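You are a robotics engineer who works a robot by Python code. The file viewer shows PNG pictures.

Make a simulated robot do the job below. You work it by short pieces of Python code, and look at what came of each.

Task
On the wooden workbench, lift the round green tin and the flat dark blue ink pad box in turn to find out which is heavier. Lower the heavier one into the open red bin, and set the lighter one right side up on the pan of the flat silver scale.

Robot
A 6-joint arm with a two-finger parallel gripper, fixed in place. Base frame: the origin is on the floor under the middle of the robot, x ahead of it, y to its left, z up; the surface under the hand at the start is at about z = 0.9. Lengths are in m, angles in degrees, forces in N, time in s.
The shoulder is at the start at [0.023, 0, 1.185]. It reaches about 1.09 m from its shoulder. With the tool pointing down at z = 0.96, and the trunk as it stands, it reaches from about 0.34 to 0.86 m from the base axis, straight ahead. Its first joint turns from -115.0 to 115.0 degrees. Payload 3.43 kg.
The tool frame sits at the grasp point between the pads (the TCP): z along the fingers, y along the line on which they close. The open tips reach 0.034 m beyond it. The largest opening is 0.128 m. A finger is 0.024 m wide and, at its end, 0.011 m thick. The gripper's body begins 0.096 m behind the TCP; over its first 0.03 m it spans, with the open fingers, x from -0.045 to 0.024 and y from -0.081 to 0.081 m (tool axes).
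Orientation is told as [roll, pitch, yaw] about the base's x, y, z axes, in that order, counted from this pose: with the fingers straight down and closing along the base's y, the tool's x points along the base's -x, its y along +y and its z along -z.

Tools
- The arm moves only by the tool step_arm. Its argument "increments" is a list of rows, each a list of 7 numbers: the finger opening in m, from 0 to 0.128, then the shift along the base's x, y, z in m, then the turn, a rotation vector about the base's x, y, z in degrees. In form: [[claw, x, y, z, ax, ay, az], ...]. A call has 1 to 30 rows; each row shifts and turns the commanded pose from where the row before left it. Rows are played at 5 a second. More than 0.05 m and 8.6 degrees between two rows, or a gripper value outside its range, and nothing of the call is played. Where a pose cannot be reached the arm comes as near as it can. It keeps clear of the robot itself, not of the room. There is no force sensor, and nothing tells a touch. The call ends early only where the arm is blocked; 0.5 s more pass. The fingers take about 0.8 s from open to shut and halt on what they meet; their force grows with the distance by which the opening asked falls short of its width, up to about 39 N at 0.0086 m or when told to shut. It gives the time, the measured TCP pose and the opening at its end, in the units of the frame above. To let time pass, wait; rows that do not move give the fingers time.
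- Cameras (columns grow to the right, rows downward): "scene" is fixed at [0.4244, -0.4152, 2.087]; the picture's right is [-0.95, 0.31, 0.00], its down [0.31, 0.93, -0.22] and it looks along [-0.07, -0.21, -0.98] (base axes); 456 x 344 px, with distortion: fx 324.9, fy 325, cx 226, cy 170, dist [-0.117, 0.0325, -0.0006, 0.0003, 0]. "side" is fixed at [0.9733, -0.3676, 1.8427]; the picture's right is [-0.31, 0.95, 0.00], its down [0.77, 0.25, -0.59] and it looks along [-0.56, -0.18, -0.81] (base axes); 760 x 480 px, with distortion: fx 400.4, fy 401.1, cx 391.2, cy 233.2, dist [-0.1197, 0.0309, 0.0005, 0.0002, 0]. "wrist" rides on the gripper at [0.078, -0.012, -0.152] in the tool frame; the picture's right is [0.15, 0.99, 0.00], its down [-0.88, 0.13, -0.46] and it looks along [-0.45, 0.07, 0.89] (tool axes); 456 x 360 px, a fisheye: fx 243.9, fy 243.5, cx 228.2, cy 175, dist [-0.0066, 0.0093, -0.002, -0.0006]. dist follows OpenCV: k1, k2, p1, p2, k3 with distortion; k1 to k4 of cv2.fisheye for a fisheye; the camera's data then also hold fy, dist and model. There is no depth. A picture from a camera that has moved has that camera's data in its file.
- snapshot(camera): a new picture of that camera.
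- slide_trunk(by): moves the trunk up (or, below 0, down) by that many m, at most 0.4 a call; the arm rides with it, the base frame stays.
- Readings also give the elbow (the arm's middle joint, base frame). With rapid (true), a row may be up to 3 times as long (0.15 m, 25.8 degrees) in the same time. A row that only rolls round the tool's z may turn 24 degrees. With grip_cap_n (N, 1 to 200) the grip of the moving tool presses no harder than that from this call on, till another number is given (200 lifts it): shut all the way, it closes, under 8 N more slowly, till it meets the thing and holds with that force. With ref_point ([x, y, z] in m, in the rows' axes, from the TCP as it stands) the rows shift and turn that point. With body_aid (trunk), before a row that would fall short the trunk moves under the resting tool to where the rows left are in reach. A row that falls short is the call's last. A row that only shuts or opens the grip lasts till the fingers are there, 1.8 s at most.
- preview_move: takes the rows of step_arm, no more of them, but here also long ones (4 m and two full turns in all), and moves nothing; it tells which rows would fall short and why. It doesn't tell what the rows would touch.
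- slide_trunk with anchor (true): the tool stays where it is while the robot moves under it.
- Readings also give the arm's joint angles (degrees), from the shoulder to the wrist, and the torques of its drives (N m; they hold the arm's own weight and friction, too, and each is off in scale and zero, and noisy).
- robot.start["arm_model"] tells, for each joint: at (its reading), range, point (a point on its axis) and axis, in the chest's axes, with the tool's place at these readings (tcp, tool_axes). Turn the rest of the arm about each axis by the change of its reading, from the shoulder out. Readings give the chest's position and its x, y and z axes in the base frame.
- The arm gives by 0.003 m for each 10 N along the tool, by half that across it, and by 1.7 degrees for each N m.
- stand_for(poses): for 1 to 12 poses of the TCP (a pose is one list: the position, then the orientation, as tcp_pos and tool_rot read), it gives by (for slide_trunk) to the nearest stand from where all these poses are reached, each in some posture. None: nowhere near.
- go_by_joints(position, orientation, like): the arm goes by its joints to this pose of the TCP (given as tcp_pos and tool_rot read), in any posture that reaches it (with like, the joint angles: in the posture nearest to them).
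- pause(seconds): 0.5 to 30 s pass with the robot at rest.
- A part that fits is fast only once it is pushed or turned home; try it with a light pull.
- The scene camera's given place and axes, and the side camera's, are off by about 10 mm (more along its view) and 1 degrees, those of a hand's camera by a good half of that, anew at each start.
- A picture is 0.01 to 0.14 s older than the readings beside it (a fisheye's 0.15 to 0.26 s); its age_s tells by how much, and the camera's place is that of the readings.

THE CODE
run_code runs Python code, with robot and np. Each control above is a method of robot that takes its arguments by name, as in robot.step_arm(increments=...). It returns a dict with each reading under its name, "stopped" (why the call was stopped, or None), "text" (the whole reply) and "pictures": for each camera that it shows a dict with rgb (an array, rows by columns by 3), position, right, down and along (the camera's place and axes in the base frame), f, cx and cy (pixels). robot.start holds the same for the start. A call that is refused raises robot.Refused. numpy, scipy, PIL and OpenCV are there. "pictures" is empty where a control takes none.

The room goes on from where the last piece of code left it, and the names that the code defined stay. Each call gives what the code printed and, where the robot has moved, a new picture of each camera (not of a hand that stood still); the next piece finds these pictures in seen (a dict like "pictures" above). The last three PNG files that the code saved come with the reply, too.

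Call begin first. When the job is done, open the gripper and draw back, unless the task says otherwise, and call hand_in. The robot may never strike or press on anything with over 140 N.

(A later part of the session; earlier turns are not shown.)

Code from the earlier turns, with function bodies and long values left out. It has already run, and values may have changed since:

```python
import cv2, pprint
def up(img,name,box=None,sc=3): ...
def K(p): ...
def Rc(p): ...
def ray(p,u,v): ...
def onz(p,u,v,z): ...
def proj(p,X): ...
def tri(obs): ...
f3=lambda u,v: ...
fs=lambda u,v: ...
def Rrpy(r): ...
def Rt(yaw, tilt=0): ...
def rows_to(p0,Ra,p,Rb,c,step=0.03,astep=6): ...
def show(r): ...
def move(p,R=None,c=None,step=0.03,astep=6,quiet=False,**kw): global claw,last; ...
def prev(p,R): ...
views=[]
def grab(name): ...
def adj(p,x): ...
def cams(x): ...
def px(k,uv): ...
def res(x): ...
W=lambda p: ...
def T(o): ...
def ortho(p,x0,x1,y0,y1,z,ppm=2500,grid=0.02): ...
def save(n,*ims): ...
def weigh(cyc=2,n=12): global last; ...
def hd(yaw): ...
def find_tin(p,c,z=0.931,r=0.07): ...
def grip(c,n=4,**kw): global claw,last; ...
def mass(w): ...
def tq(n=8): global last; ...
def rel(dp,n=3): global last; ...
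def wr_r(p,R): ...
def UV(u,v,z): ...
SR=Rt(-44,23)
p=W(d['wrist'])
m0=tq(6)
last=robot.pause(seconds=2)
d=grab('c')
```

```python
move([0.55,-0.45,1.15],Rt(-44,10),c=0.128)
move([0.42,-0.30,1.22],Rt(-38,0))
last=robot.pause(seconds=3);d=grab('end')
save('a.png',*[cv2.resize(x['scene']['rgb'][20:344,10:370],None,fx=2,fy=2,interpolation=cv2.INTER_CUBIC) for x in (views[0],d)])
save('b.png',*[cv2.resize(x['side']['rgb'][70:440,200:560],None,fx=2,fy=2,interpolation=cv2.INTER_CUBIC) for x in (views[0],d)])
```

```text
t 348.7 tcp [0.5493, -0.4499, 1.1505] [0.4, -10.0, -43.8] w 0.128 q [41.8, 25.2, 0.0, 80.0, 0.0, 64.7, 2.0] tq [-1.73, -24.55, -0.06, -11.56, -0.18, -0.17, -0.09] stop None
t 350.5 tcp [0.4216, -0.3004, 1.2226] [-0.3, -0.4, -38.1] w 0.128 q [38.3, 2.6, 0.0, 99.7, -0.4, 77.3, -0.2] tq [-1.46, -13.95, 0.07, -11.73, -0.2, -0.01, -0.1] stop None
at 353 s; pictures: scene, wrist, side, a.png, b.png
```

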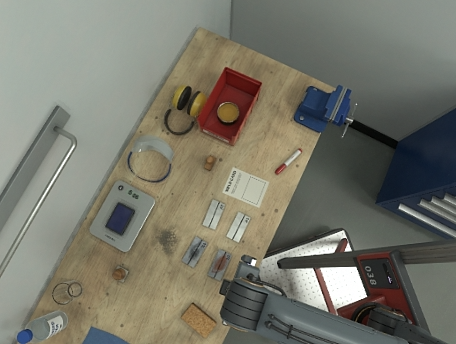

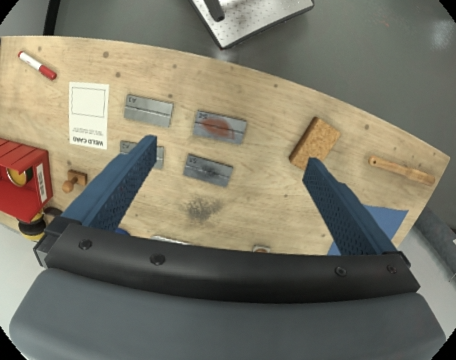

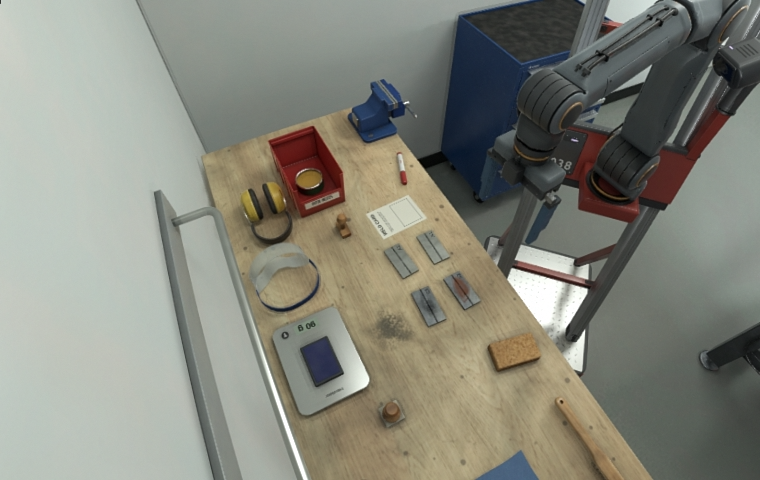

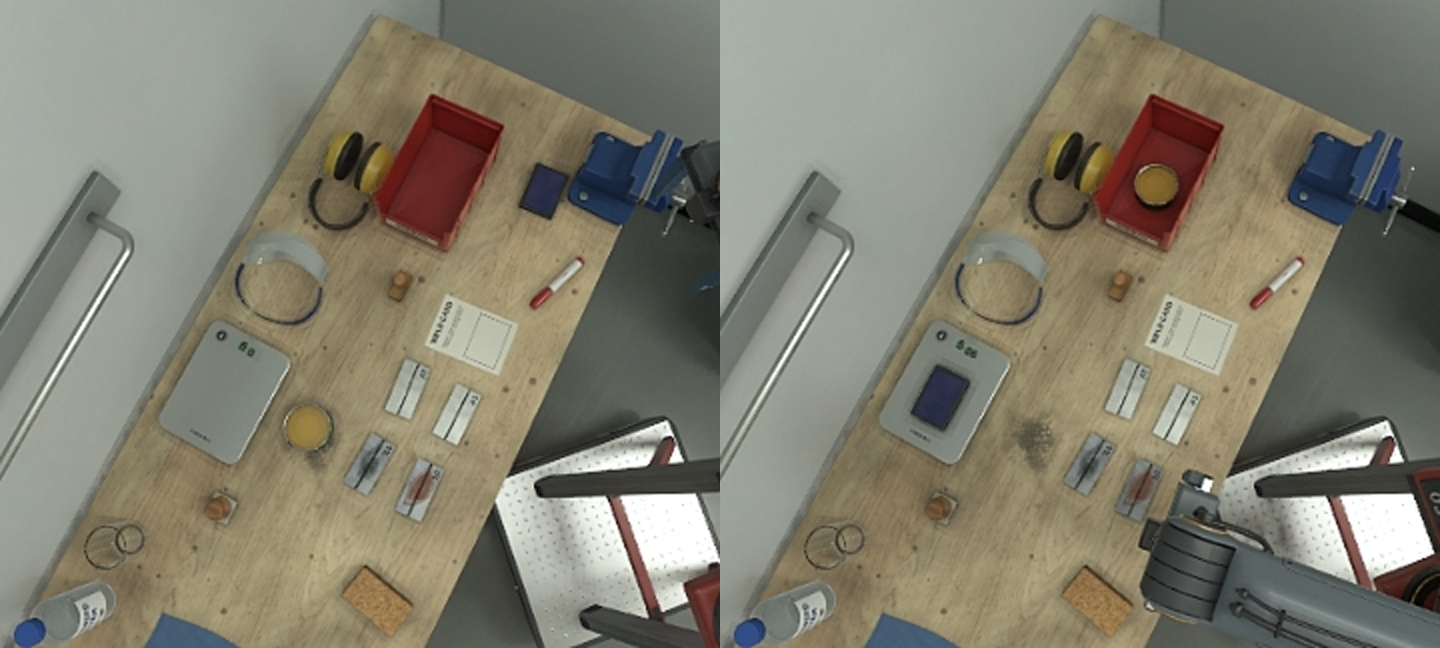

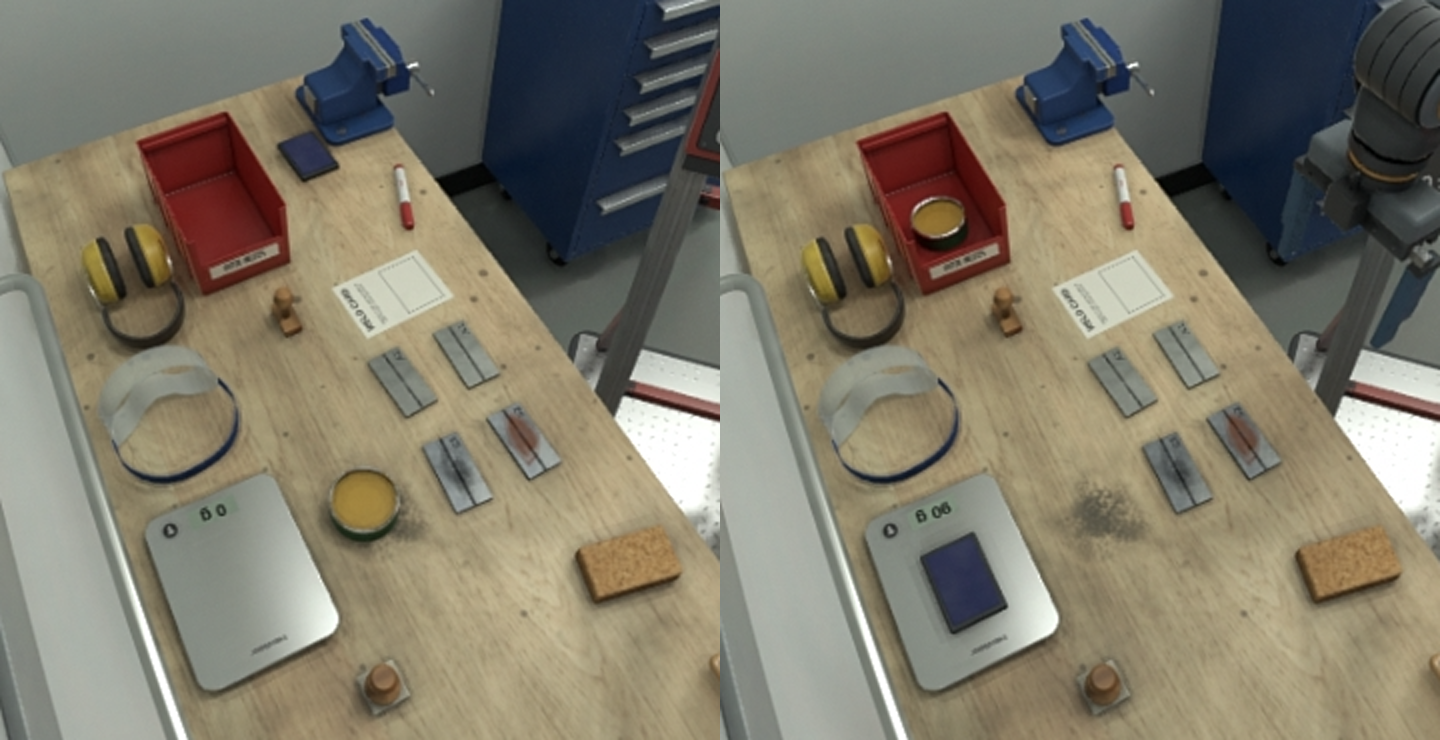

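Request:
hand_in()

```text
Handed in.
```

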